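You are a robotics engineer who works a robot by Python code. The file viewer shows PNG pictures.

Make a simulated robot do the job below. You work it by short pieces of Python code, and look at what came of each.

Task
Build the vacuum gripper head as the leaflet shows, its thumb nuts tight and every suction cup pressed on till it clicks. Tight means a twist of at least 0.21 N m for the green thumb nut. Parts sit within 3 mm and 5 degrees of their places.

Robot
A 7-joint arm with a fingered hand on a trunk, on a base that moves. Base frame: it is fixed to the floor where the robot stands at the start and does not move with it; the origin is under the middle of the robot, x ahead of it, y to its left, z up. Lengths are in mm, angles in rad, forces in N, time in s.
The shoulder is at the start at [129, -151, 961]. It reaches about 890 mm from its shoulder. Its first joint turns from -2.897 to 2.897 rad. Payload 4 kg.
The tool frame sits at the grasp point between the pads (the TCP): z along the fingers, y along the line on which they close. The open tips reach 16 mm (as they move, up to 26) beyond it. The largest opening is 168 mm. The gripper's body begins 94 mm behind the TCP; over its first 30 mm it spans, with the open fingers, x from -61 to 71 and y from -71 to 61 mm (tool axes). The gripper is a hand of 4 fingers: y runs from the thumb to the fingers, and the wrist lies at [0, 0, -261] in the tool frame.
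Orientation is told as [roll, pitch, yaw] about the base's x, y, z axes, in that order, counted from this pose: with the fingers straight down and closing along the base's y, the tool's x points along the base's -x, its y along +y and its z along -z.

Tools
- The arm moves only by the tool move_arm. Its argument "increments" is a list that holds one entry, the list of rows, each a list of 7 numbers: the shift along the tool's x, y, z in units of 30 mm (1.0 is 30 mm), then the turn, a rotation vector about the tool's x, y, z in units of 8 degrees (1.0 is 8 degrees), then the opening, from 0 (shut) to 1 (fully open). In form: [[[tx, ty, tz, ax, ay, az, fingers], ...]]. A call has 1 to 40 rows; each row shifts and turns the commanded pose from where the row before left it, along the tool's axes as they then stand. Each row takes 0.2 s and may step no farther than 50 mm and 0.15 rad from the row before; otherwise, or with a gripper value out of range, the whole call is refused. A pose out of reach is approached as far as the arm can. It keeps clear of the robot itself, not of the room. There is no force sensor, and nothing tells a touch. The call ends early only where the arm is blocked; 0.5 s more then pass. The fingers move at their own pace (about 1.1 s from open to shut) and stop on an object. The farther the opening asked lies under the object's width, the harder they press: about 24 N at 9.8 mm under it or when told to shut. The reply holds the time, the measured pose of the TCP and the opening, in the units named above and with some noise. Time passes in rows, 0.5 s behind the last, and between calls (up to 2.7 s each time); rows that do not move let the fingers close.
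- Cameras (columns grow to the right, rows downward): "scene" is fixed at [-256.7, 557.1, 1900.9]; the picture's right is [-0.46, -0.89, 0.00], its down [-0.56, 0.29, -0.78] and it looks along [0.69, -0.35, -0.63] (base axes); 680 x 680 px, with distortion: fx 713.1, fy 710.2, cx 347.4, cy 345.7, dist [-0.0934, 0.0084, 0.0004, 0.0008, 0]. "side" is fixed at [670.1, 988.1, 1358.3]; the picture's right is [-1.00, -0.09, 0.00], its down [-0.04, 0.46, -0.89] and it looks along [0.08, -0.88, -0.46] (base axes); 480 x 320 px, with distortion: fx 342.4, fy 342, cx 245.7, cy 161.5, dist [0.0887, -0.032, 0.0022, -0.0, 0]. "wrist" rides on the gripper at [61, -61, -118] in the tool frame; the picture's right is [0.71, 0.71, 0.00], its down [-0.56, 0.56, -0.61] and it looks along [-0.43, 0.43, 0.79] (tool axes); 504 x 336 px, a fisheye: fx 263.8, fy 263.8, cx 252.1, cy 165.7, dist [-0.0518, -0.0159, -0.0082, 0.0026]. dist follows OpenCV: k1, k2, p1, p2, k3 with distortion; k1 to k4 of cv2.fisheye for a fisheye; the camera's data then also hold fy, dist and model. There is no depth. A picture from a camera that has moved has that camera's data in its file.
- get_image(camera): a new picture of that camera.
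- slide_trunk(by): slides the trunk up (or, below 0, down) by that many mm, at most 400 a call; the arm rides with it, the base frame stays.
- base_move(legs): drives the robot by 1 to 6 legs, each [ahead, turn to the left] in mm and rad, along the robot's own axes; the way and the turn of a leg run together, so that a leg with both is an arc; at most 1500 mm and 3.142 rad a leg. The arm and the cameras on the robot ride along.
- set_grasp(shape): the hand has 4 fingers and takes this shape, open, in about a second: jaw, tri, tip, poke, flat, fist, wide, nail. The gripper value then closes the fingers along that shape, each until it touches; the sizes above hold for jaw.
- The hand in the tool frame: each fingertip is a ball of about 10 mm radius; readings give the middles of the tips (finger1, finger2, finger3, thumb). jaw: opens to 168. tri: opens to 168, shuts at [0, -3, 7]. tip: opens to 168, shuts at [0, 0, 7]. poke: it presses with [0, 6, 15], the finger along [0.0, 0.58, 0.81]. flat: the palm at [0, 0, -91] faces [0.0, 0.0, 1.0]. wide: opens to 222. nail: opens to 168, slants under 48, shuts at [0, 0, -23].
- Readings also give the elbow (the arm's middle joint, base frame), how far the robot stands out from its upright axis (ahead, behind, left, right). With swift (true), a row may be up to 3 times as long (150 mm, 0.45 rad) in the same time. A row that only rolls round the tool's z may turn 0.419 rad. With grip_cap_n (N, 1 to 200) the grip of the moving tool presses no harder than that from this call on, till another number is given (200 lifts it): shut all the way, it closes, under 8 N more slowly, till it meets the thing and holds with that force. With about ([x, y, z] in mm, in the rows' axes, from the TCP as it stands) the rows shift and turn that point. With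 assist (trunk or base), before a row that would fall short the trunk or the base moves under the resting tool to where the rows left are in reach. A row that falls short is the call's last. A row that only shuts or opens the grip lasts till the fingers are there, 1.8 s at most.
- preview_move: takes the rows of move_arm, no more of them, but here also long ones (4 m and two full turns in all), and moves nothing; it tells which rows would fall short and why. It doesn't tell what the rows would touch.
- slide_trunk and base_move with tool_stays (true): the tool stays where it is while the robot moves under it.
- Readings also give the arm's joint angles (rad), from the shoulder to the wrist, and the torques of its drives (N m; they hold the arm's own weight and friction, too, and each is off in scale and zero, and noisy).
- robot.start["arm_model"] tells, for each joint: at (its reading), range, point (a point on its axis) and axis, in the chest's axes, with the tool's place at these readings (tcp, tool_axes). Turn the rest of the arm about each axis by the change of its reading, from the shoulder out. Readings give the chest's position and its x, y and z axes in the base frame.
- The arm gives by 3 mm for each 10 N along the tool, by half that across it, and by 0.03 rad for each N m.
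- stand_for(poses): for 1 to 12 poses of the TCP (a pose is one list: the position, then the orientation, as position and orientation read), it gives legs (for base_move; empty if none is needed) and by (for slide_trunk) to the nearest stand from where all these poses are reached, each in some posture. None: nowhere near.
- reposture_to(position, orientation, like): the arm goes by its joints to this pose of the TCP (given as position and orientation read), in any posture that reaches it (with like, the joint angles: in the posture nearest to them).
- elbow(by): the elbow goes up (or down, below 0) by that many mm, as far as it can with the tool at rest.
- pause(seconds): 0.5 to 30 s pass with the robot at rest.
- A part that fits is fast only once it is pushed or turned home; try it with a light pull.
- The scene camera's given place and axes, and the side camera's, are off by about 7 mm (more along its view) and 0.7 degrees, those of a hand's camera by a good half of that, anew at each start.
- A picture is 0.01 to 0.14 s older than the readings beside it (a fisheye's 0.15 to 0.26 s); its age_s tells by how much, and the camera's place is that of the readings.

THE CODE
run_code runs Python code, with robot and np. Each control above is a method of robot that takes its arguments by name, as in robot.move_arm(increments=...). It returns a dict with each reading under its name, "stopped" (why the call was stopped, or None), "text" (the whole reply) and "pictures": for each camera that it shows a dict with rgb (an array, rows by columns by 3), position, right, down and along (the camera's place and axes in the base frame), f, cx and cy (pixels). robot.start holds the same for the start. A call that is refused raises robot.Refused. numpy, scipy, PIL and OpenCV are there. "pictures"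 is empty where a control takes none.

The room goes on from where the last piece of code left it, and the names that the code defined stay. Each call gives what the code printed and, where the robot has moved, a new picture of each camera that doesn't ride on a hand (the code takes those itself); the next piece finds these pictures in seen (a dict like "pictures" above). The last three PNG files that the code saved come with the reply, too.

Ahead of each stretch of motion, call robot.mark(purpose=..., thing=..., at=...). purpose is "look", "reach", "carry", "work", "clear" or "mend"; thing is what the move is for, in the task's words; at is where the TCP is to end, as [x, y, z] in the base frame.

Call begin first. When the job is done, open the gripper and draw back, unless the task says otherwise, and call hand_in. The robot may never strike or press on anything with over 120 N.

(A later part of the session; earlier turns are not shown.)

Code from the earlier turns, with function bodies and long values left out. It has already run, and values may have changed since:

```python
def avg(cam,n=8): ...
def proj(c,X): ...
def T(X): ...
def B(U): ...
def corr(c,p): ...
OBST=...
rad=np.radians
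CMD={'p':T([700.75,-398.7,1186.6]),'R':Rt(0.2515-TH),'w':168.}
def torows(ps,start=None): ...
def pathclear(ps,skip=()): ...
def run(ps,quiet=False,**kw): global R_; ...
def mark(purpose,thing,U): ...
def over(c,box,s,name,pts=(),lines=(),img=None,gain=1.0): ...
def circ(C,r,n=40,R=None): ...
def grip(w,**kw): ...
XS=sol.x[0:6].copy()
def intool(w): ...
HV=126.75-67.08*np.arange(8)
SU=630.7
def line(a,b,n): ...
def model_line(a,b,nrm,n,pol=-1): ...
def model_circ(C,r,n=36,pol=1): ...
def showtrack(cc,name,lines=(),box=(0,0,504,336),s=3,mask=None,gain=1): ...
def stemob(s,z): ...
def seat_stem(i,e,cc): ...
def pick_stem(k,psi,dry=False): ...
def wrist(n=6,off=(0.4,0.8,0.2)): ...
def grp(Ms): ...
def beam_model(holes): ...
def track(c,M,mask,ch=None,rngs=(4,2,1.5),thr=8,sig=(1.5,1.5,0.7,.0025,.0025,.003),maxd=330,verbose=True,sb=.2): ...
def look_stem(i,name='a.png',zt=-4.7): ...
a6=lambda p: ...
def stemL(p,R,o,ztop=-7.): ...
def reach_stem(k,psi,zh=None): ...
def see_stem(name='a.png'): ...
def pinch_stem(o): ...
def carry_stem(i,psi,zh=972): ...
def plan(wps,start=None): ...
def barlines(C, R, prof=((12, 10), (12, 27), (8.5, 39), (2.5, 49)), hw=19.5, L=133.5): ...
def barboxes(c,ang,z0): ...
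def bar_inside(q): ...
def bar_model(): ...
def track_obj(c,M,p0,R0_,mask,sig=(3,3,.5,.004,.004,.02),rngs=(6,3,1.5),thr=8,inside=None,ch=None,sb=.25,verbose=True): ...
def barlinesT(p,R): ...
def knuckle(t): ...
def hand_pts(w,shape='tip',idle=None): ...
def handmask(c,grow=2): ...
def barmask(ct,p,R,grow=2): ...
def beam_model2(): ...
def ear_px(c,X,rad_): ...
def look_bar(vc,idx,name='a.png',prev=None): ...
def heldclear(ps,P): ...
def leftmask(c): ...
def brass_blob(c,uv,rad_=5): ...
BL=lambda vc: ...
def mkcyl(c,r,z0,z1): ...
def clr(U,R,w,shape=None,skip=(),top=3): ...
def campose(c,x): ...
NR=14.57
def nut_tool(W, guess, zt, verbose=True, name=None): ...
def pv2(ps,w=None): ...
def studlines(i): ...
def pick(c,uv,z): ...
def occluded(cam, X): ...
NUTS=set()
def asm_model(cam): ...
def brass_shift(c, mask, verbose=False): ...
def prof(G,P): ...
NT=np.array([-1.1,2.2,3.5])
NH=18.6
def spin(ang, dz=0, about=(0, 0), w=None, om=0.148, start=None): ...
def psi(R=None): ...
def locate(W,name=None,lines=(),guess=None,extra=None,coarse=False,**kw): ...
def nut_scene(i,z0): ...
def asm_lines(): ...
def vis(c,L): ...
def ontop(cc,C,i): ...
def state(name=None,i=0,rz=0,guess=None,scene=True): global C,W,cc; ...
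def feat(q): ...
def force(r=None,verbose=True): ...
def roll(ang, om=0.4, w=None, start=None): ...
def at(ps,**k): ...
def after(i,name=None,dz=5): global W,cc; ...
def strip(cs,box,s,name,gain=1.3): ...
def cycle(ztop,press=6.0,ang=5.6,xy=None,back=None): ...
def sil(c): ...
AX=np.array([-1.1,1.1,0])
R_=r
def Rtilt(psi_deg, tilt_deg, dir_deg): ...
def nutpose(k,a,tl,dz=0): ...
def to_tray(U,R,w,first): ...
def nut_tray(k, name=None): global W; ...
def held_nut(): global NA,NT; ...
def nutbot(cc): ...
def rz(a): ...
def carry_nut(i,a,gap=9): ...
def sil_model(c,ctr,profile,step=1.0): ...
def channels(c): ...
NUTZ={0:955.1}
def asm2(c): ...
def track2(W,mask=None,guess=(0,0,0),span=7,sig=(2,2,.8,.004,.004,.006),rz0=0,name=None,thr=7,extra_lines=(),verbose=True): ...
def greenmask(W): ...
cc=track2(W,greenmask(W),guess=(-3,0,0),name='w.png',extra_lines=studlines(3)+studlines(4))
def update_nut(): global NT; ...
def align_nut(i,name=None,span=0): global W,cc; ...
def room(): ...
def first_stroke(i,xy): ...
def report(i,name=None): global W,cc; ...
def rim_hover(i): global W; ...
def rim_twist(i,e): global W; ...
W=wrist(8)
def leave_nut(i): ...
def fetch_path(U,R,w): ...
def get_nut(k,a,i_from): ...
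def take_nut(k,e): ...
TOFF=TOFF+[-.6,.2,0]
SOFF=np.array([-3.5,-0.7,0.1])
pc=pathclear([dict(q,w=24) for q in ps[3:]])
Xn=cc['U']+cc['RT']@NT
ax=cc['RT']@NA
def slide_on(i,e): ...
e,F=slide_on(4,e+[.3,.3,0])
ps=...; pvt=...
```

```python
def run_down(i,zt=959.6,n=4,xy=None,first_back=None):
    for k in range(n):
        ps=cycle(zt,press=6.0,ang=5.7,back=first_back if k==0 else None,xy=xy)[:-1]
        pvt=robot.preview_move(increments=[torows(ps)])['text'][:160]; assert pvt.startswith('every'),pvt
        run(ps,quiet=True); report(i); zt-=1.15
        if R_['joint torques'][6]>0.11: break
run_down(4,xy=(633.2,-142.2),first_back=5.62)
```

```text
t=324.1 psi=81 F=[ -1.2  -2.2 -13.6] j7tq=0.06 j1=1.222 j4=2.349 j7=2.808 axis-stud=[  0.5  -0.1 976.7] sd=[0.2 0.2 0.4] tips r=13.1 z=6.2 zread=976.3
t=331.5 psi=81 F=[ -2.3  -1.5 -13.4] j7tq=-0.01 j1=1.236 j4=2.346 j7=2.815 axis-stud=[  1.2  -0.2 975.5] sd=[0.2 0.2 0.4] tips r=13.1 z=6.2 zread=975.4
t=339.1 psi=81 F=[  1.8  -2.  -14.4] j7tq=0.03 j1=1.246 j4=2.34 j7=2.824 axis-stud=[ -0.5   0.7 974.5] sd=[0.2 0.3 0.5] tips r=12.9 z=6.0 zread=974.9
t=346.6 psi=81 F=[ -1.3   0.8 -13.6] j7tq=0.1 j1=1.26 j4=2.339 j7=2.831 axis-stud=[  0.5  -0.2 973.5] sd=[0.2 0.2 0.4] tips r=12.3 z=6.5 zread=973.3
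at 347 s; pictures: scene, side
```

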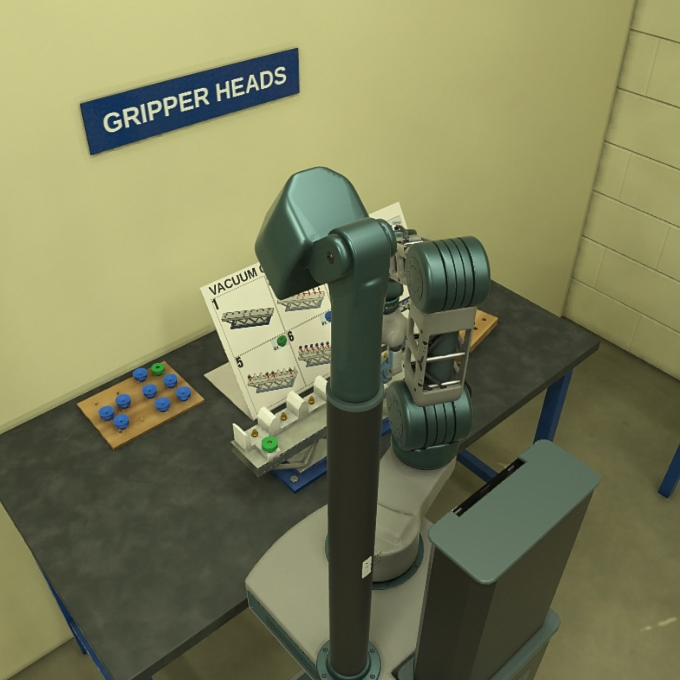

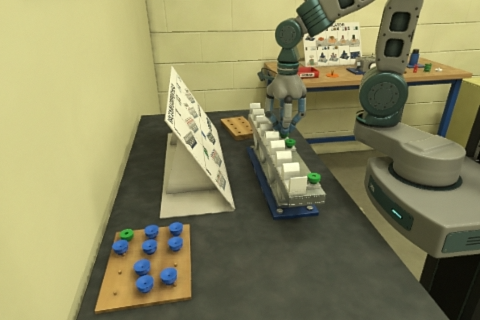

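```python
def rim_twist(i,e,ang=34):
    global W
    xy=CMD['p'][:2]+e[:2]
    ps=at([],z=973,xy=xy); at(ps,z=966); at(ps,z=959.4); run(ps,quiet=True)
    grip(0,grip_cap_n=20,quiet=True); force(); print(R_['fingertips'])
    run(roll(rad(ang),om=.2),quiet=True); force()
    W=wrist(8); C,g=nut_tool(W,AX[:2],4.7,name='w1.png')
e=rim_hover(4)
if np.hypot(*e[:2])<4: rim_twist(4,e)
```

```text
hole [ 1.05 -0.17 21.6 ] 4.57 59 rim (array([ 0.74, -0.19, 21.6 ]), np.float64(14.56), 25)
psi -165 nut rel. axis [  1.74   1.78 -21.6 ]
hand exerts F [0.6 0.  1.6] Mz 0.06 j7 -0.07
[[19.1, 0.8, 5.6], [-0.3, 21.6, 6.2], [-21.0, -0.2, 5.5], [-0.1, -20.4, 5.8]]
hand exerts F [-1.9  2.   3.4] Mz -0.28 j7 0.27
hole [-1.45  1.63  4.7 ] 4.58 58 rim None
at 353 s; pictures: scene, side, w0.png, w1.png
```

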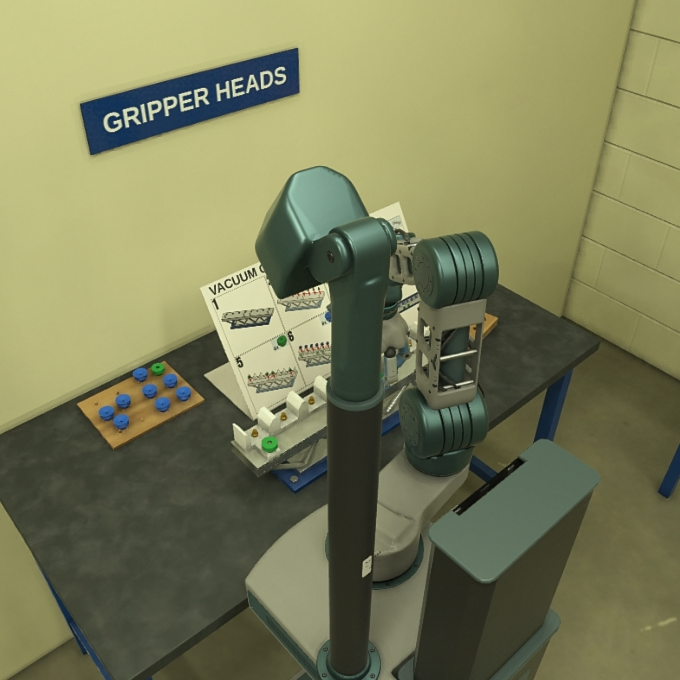

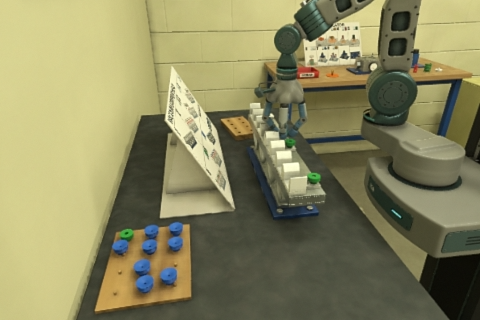

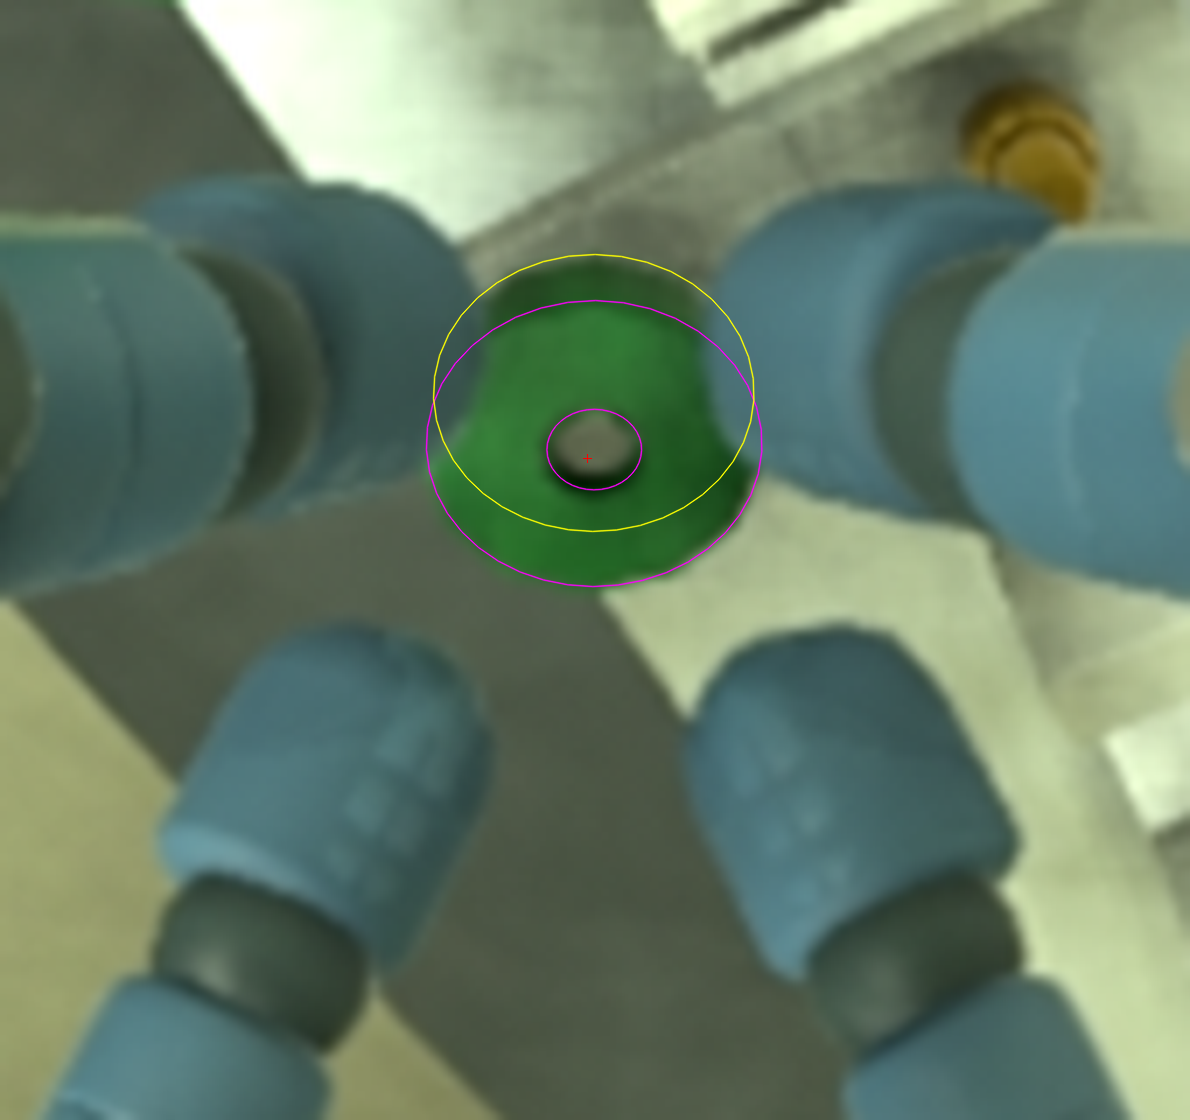

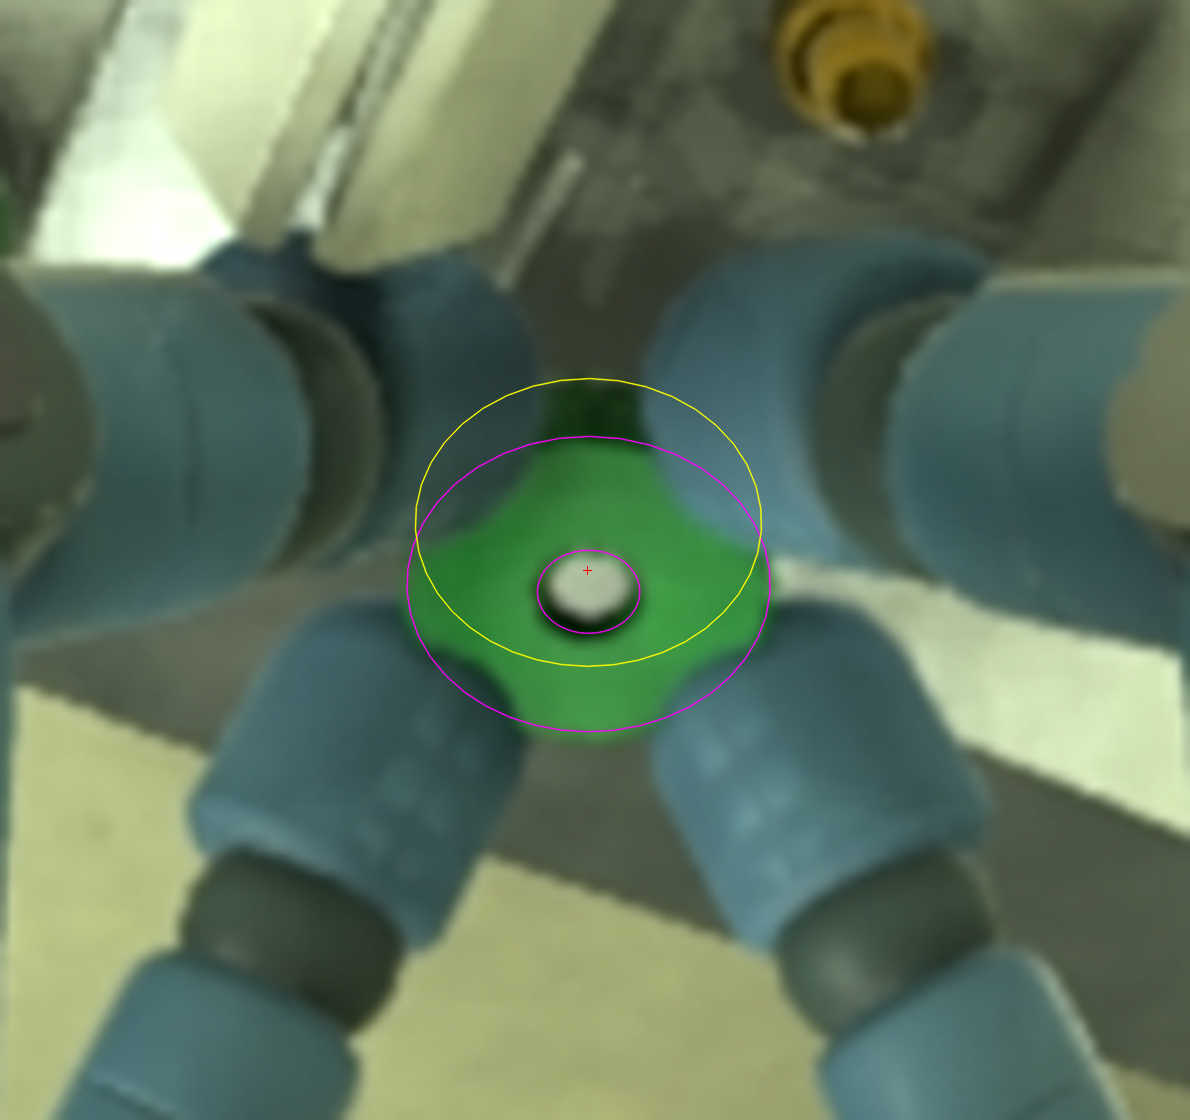

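```python
def retwist(ang=30):
    ps=at([],w=30.5); at(ps); ps+=roll(-rad(ang+2),om=.3,start=ps[-1]); run(ps,quiet=True)
    grip(0,grip_cap_n=20,quiet=True); force()
    run(roll(rad(ang),om=.2),quiet=True); force()
retwist(); print(psi())
W=wrist(8); C,g=nut_tool(W,AX[:2],4.7,name='w1.png')
```

```text
hand exerts F [0.3 0.2 0.3] Mz -0.09 j7 0.08
hand exerts F [-0.3 -0.1  7.1] Mz -0.581 j7 0.57
163.0
hole [-1.23  1.7   4.7 ] 4.6 63 rim None
at 357 s; pictures: scene, side, w1.png
```

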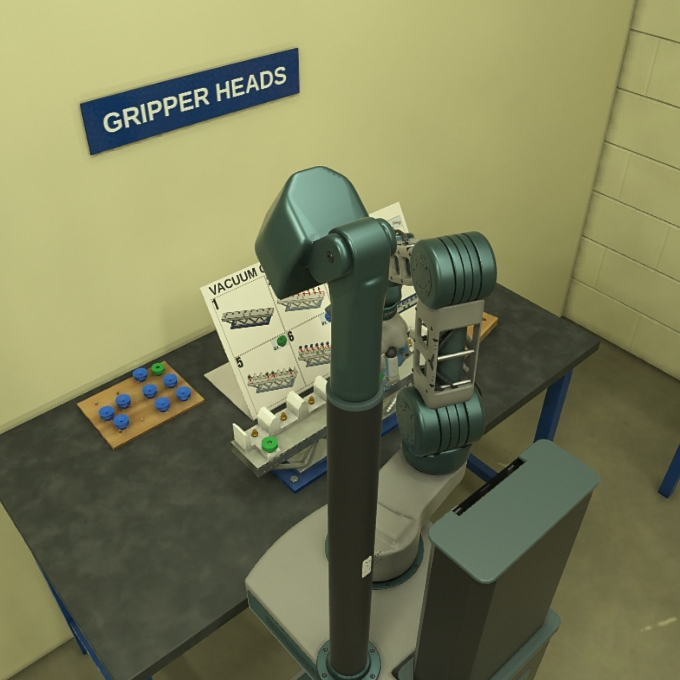

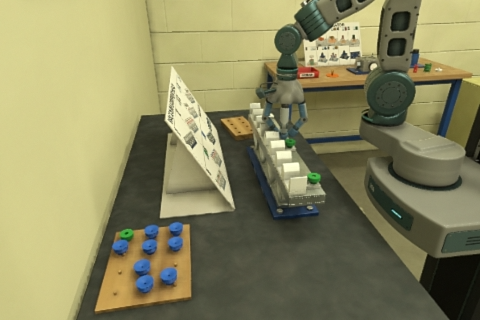

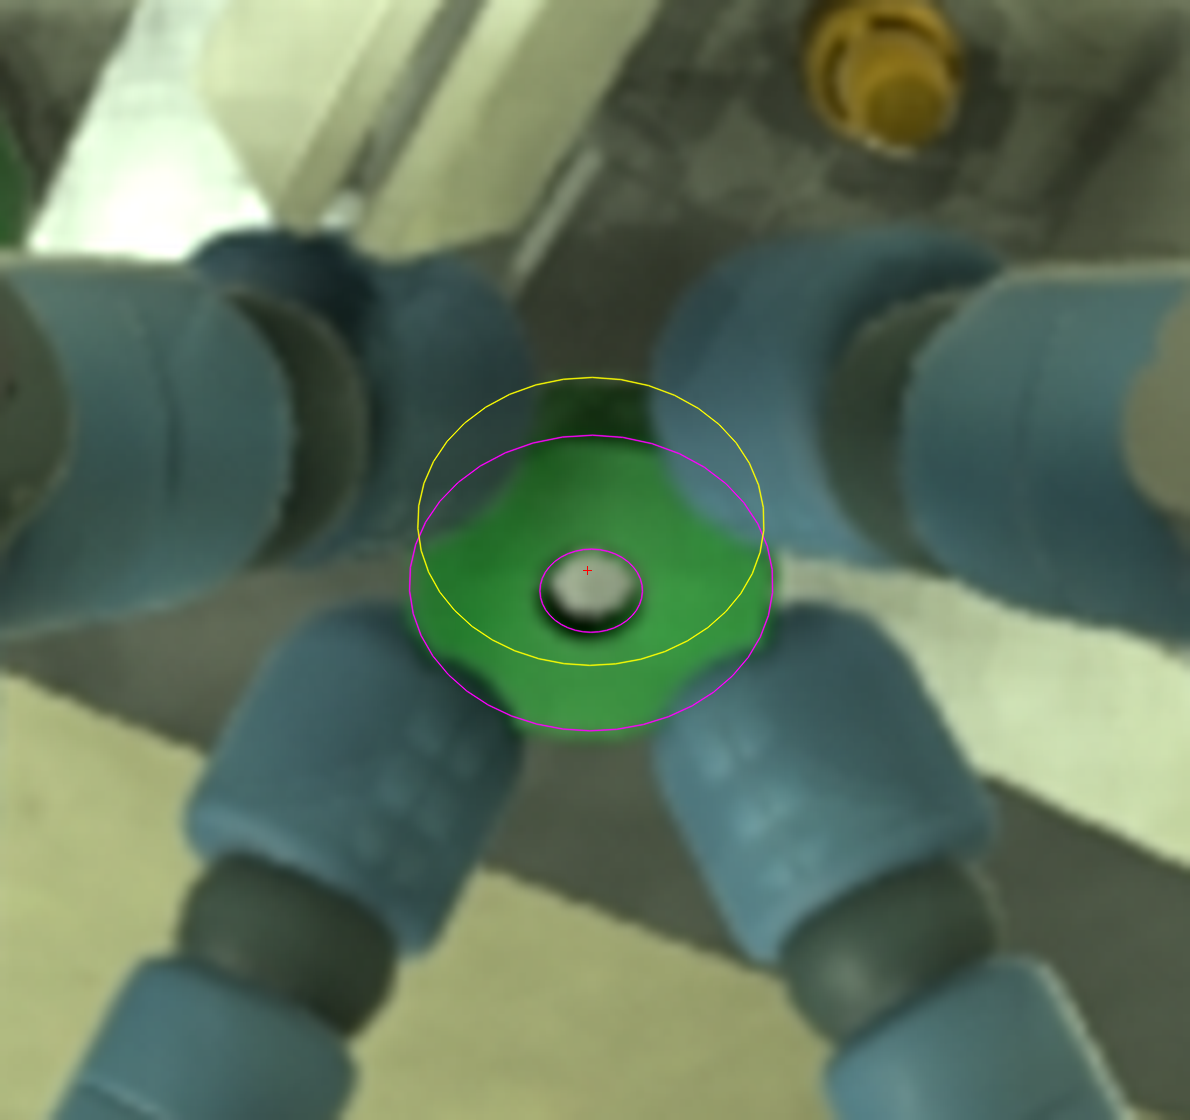

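```python
NUTS.add(4); NUTZ[4]=955.1; OBST['nut4']=mkcyl((SU,HV[4]),NR,936,955.1)
TOFF=TOFF+[-.6,0,0]
def take_nut(k,e):
    p=CMD['p']+e-[0,0,3.6]
    ps=plan([dict(p=[p[0],p[1],p[2]+18],b=6,v=12),dict(p=p,v=10)]); run(ps,quiet=True); F,M=force()
    assert F[2]>-6
    grip(0,grip_cap_n=12); e=nut_tray(k,'w1.png'); held_nut(); del OBST[k]
e=get_nut('g3',-54,4)
```

```text
24 (11.1, 'c5', 19) every row is in reach
fingertips at the last pose, as now be
t=362.8 rows=24 cmd=[1065.02  125.7   874.92] err=[-3.11 -2.9   2.98] rot=[ 1.29 -3.71 -8.27] w=36.6 tips=[[26.8, 0.0, 6.9], [0.3, 27.2, 6.4], [-26.6, 0.5, 6.1], [0.3, -26.9, 6.5]] q=[0.466, -0.602, 1.049, 0.874, 0.047, 1.077, -0.522] tq=[0.23, -0.4, -19.02, -6.82, 0.1, -0.27, 0.01] trunk=4.0
hand exerts F [ 0.8 -0.3 -0.1] Mz -0.025 j7 0.01
hole r 4.06 72 rim (array([-0.5 , -0.01,  0.  ]), np.float64(14.49), 19) nut - grip centre [  0.61   1.36 -24.19]
at 363 s; pictures: scene, side, w.png
```

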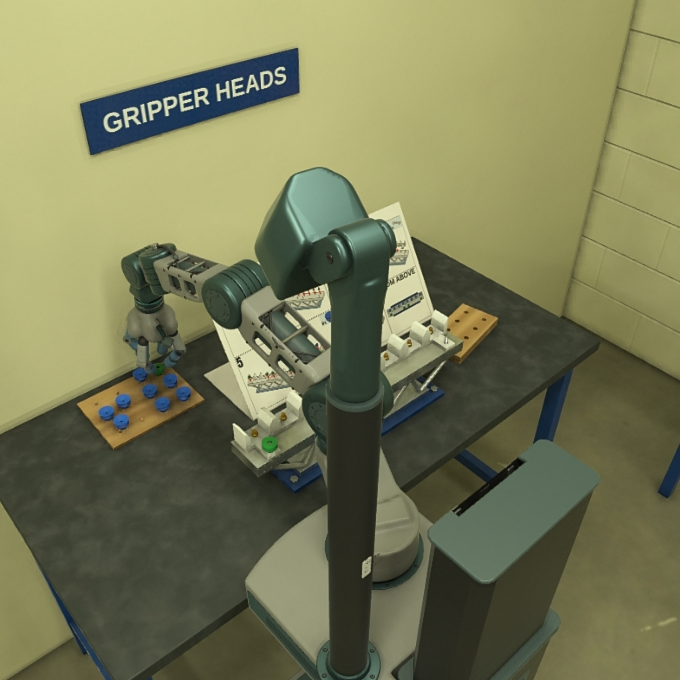

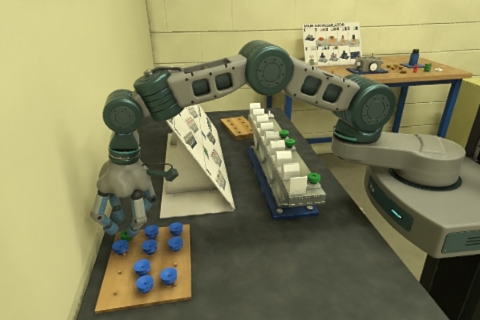

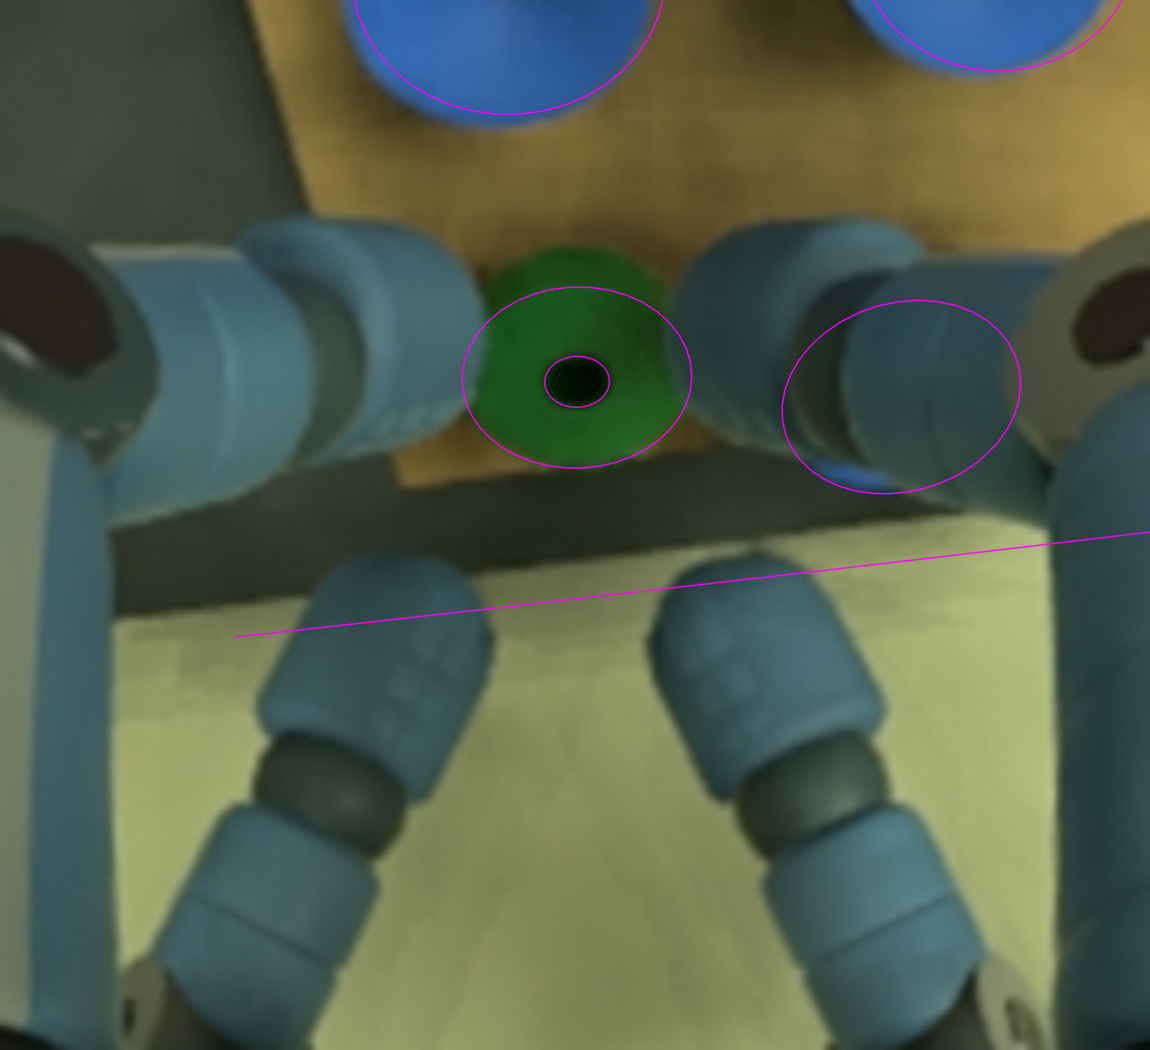

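```python
def armclear(p=None,R=None,dz=0):
    el=T(R_['elbow']); wr=CMD['p']+CMD['R']@[0,0,-261]; P=line(el,wr+[0,0,70],30)+[0,0,dz]; P=np.vstack([P,line(wr,wr+[0,0,70],5)+[0,0,dz]])
    return OBST['leaf'](P).min()
print(T(R_['elbow']),armclear(),armclear(dz=-28))
if armclear(dz=-28)>65:
    take_nut('g3',e)
```

```text
[ 746.15   87.11 1199.9 ] 117.17867313016627 108.13552442584954
hand exerts F [ 1.   0.  -0.7] Mz 0.018 j7 -0.03
t=365.3 rows=1 cmd=[1065.63  127.06  847.14] err=[-2.95 -2.5   2.06] rot=[ -1.73  -4.64 -10.35] w=27.3 tips=[[20.2, -0.1, 6.2], [-0.5, 21.2, 6.7], [-22.0, 0.1, 5.5], [-0.1, -21.3, 6.7]] q=[0.461, -0.599, 1.098, 0.883, 0.044, 1.019, -0.515] tq=[-0.27, 0.06, -18.91, -7.1, 0.02, -0.19, -0.01] trunk=4.0
hole r 4.15 72 rim None nut - grip centre [-0.39 -0.06  3.6 ]
NT [-1.23  1.15  2.68] NA [ 0.08 -0.11  0.99]
at 365 s; pictures: scene, side, w1.png
```

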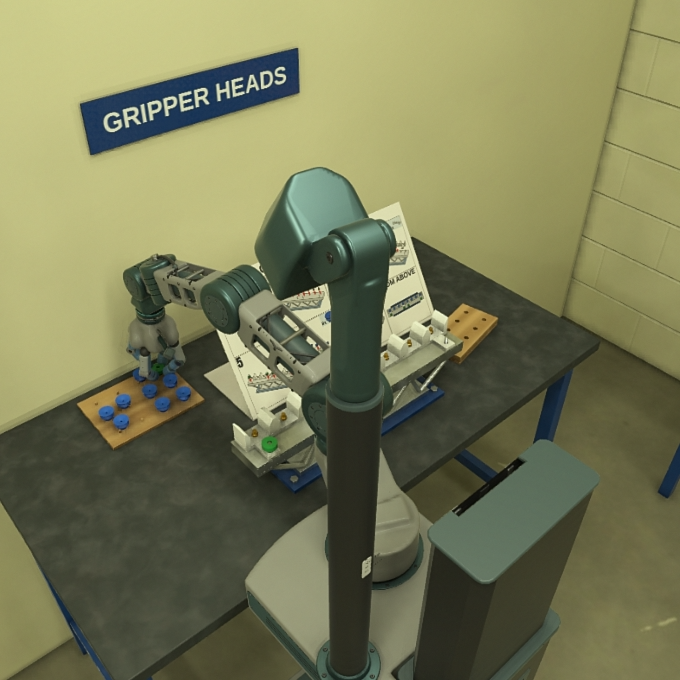

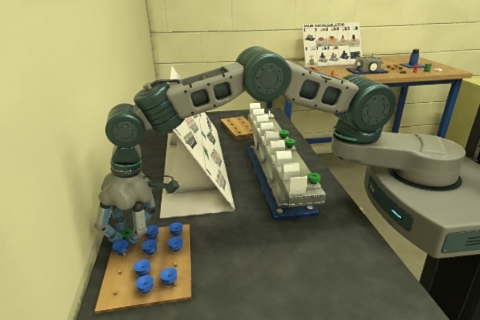

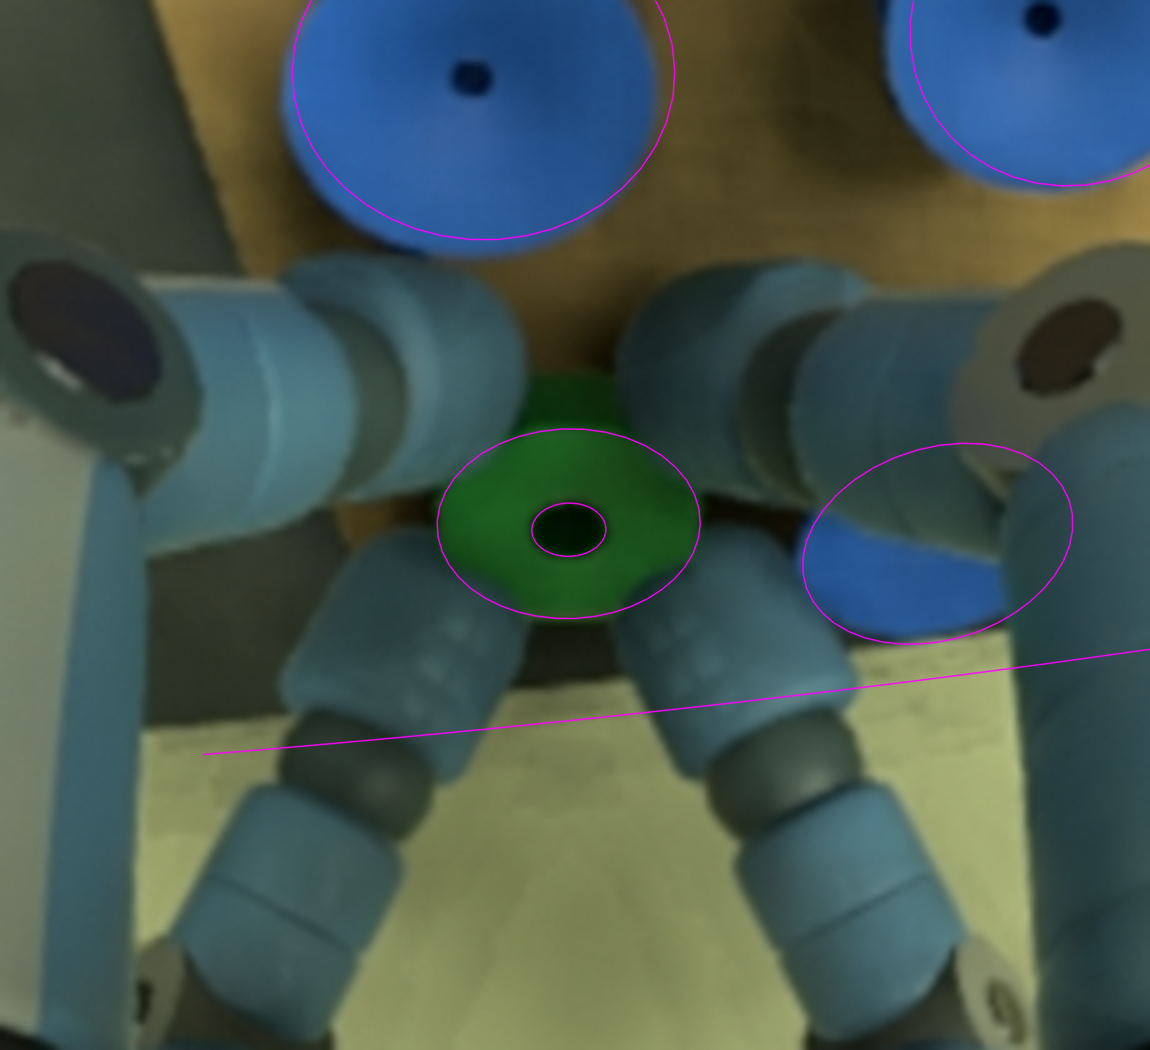

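```python
def carry_nut7(i,a,gap=6):
    p0=CMD['p'].copy(); R0=CMD['R']; d=a-psi(); R1=rz(d)@R0
    U=np.array([SU+.2,HV[i],952+gap])-R1@(NT+NA*NH)-SOFF
    wps=[dict(p=p0+[0,0,36],b=14,v=20),dict(p=[940,175,975],R=rz(d*.2)@R0,b=60),dict(p=[700,120,1045],R=rz(d*.6)@R0,b=90,om=.148)]
    wps+=[dict(p=[U[0]+8,U[1]+35,1035],R=R1,b=35,om=.148),dict(p=U+[0,0,18],b=10),dict(p=U,v=20)]
    ps=plan(wps); at(ps); at(ps); return ps
ps=carry_nut7(7,0)
qs=[dict(q,w=24) for q in ps[3:]]
pc=pathclear(qs); pl=pathclear(qs,skip=[k for k in OBST if k!='leaf']); pvt=robot.preview_move(increments=[torows(ps)])['text'][:60]; print(len(ps),pc,pl,pvt); assert pc[0]>7 and pl[0]>25 and pvt.startswith('every')
mark('carry','green thumb nut',[SU,HV[7],964])
run(ps); force()
e=align_nut(7,'w.png',span=6)
Xn=cc['U']+cc['RT']@NT; ax=cc['RT']@NA
ln=[circ(B(Xn),NR),circ(B(Xn),4.1),(circ(B(Xn+ax*9.6),NR),(255,255,0))]+studlines(7)
over(cc,(215,90,295,185),12,'w0.png',lines=ln,gain=1.3)
S=corr(avg('scene',12),XS); uv=proj(S,B(Xn))[0]; over(S,(int(uv[0])-22,int(uv[1])-18,int(uv[0])+22,int(uv[1])+26),22,'s.png',lines=ln,gain=1.3)
```

```text
25 (12.5, 'barR', 19) (55.3, 'leaf', 0) every row is in reach
fingertips at the last pose, as now be
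t=370.5 rows=25 cmd=[ 633.   -343.58  978.92] err=[-7.02  0.69  2.18] rot=[-1.17  2.91 -5.5 ] w=26.4 tips=[[20.2, -0.1, 6.2], [-0.5, 21.2, 6.7], [-21.2, 0.4, 6.1], [-0.1, -21.3, 6.7]] q=[1.717, -0.768, 0.501, 1.468, -0.358, 1.192, -2.171] tq=[0.28, -0.37, -14.44, -6.57, -0.17, -0.07, -0.04] trunk=4.0
hand exerts F [ 0.   0.1 -0.4] Mz 0.035 j7 -0.04
track2 n {0: 24, 3: 22, 4: 1} med 0.09 vis-cmd [-5.77 -1.14  0.24] rot [-2.4   0.06 -1.91] sd [0.45 0.37 0.79] bias [-0.    0.   -0.    0.   -0.02  0.  ]
NT [-1.52  1.48  2.74] nut bottom - stud [-1.87 -0.16  6.13]
at 370 s; pictures: scene, side, w.png, w0.png, s.png
```

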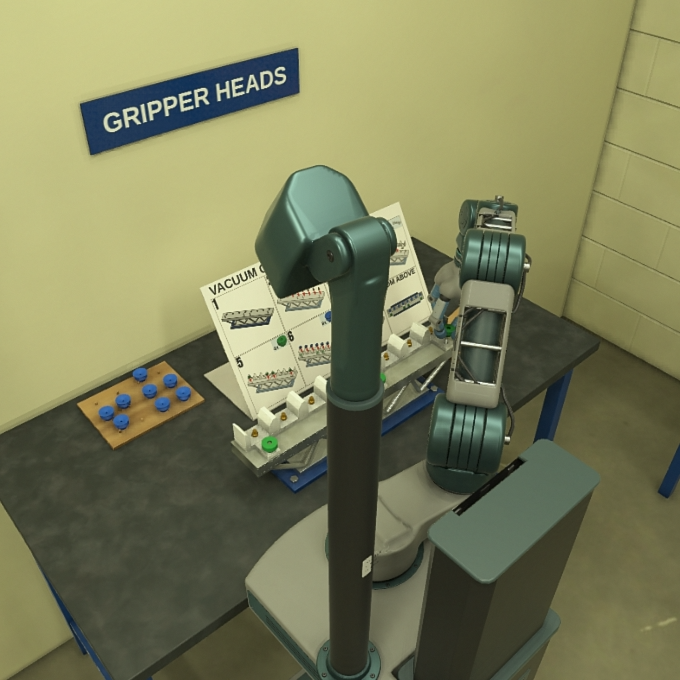

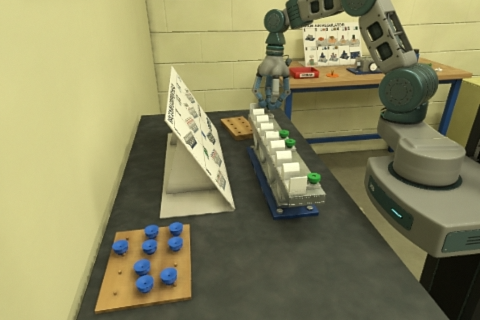

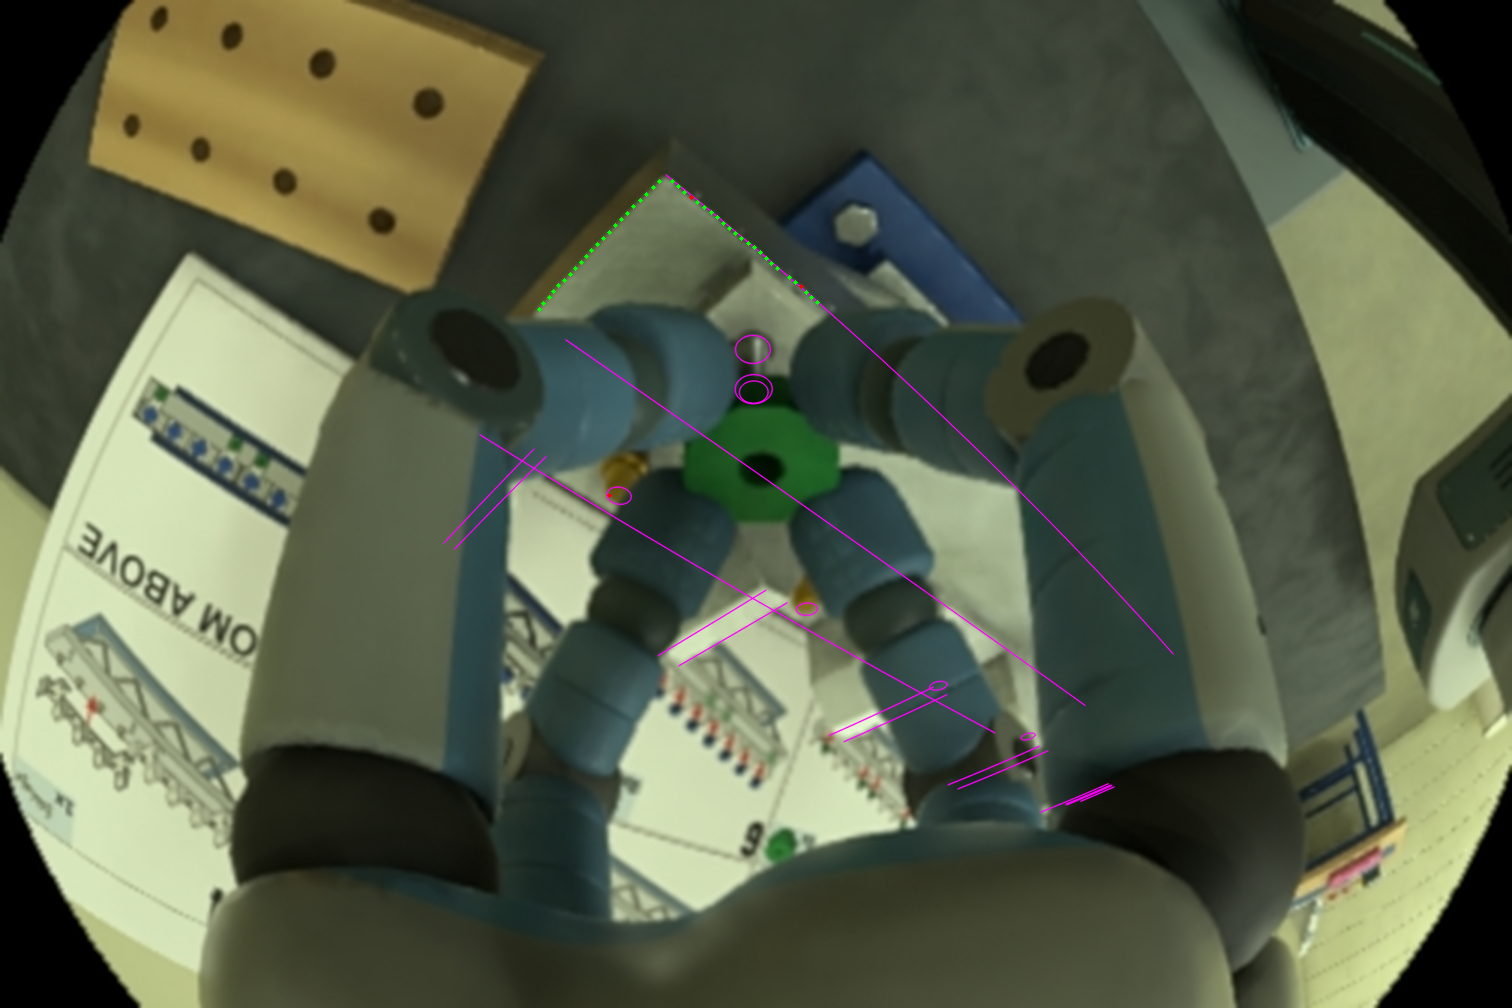

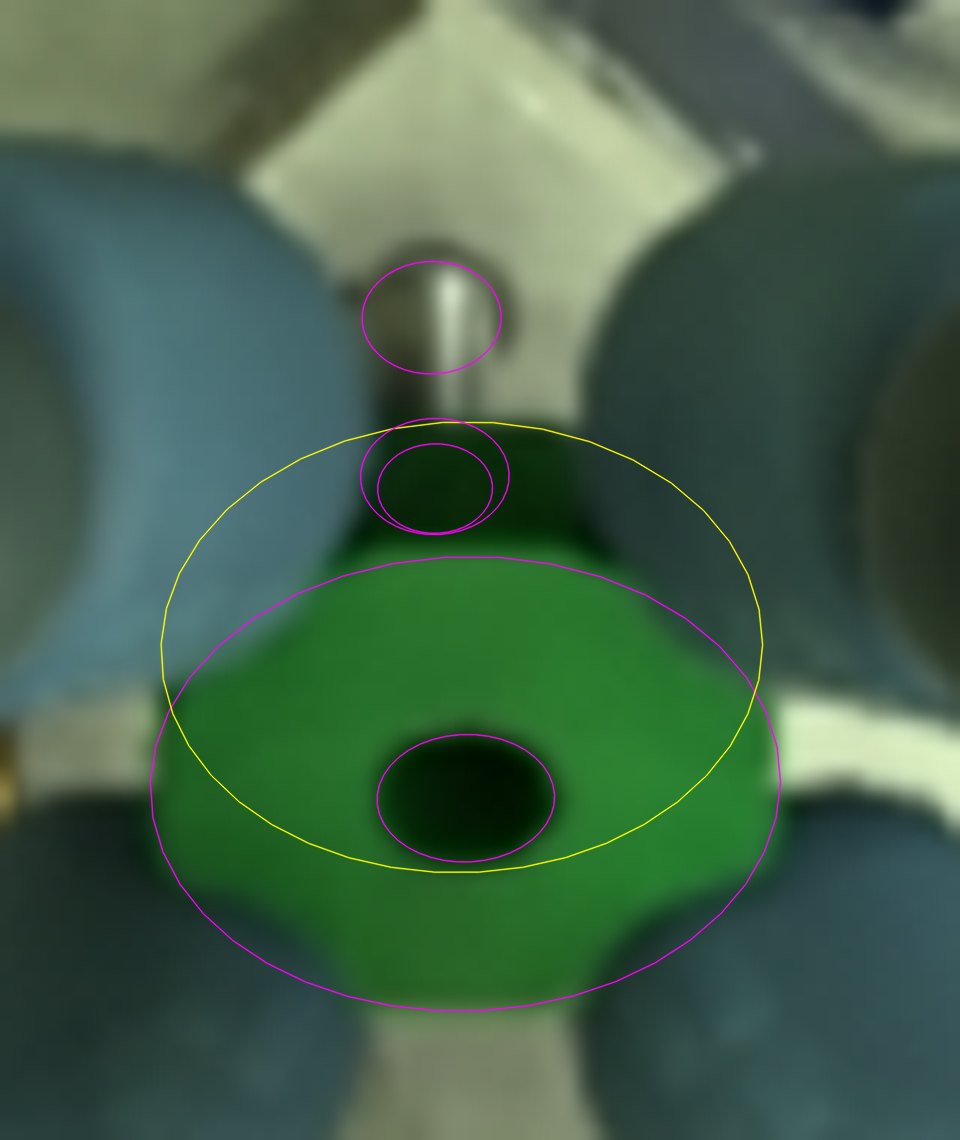

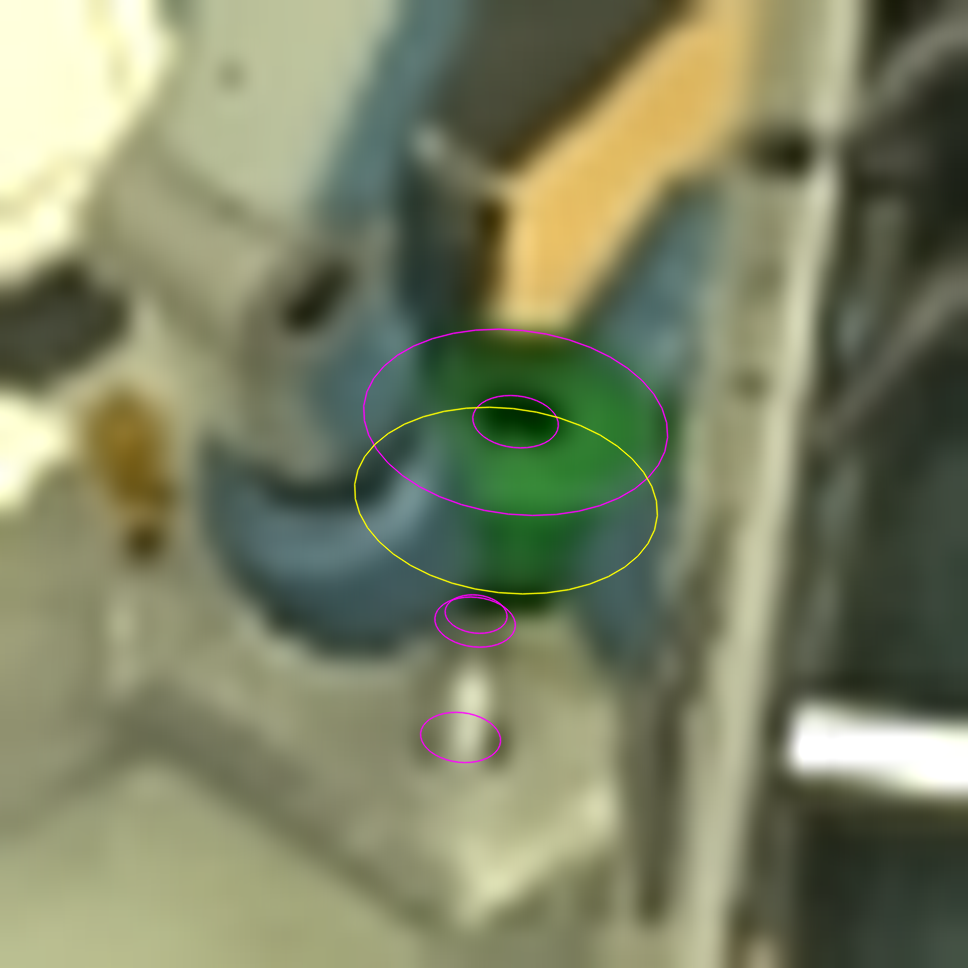

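```python
e,F=slide_on(7,e+[.2,.3,0])
if e[2]<-8.5 and F[2]>-6:
    XY=np.array([SU+.1,HV[7]])-(cc['U']+cc['RT']@AX-CMD['p'])[:2]; print(XY)
    mark('work','green thumb nut',[SU,HV[7],973])
    ps=first_stroke(7,XY); pvt=robot.preview_move(increments=[torows(ps)])['text'][:100]; print(len(ps),pvt); assert pvt.startswith('every')
    run(ps,quiet=True,grip_cap_n=30); report(7,'w.png'); print(room())
```

```text
hand exerts F [ 0.9 -0.9 -0.3] Mz 0.008 j7 -0.01
track2 n {0: 19, 3: 16, 4: 25} med 0.07 vis-cmd [-5.38 -1.9   1.35] rot [-0.47 -1.49 -3.28] sd [0.33 0.31 0.49] bias [-0.09 -0.    0.   -0.01 -0.24  0.  ]
NT [-1.54  1.61  2.76] nut bottom - stud [ 0.25 -0.9  -9.68]
[ 635.08 -341.99]
22 every row is in reach
fingertips at the last pose, as now bent (base frame): [[692.0, -193.0, 967.0]
t=378.6 psi=69 F=[ 0.2 -0.8 -8. ] j7tq=0.04 j1=1.196 j4=1.777 j7=2.538 axis-stud=[  0.6   0.  976. ] sd=[0.2 0.3 0.6] tips r=10.7 z=4.9 zread=976.1
[0.524, -5.76]
at 379 s; pictures: scene, side, w1.png, w.png
```

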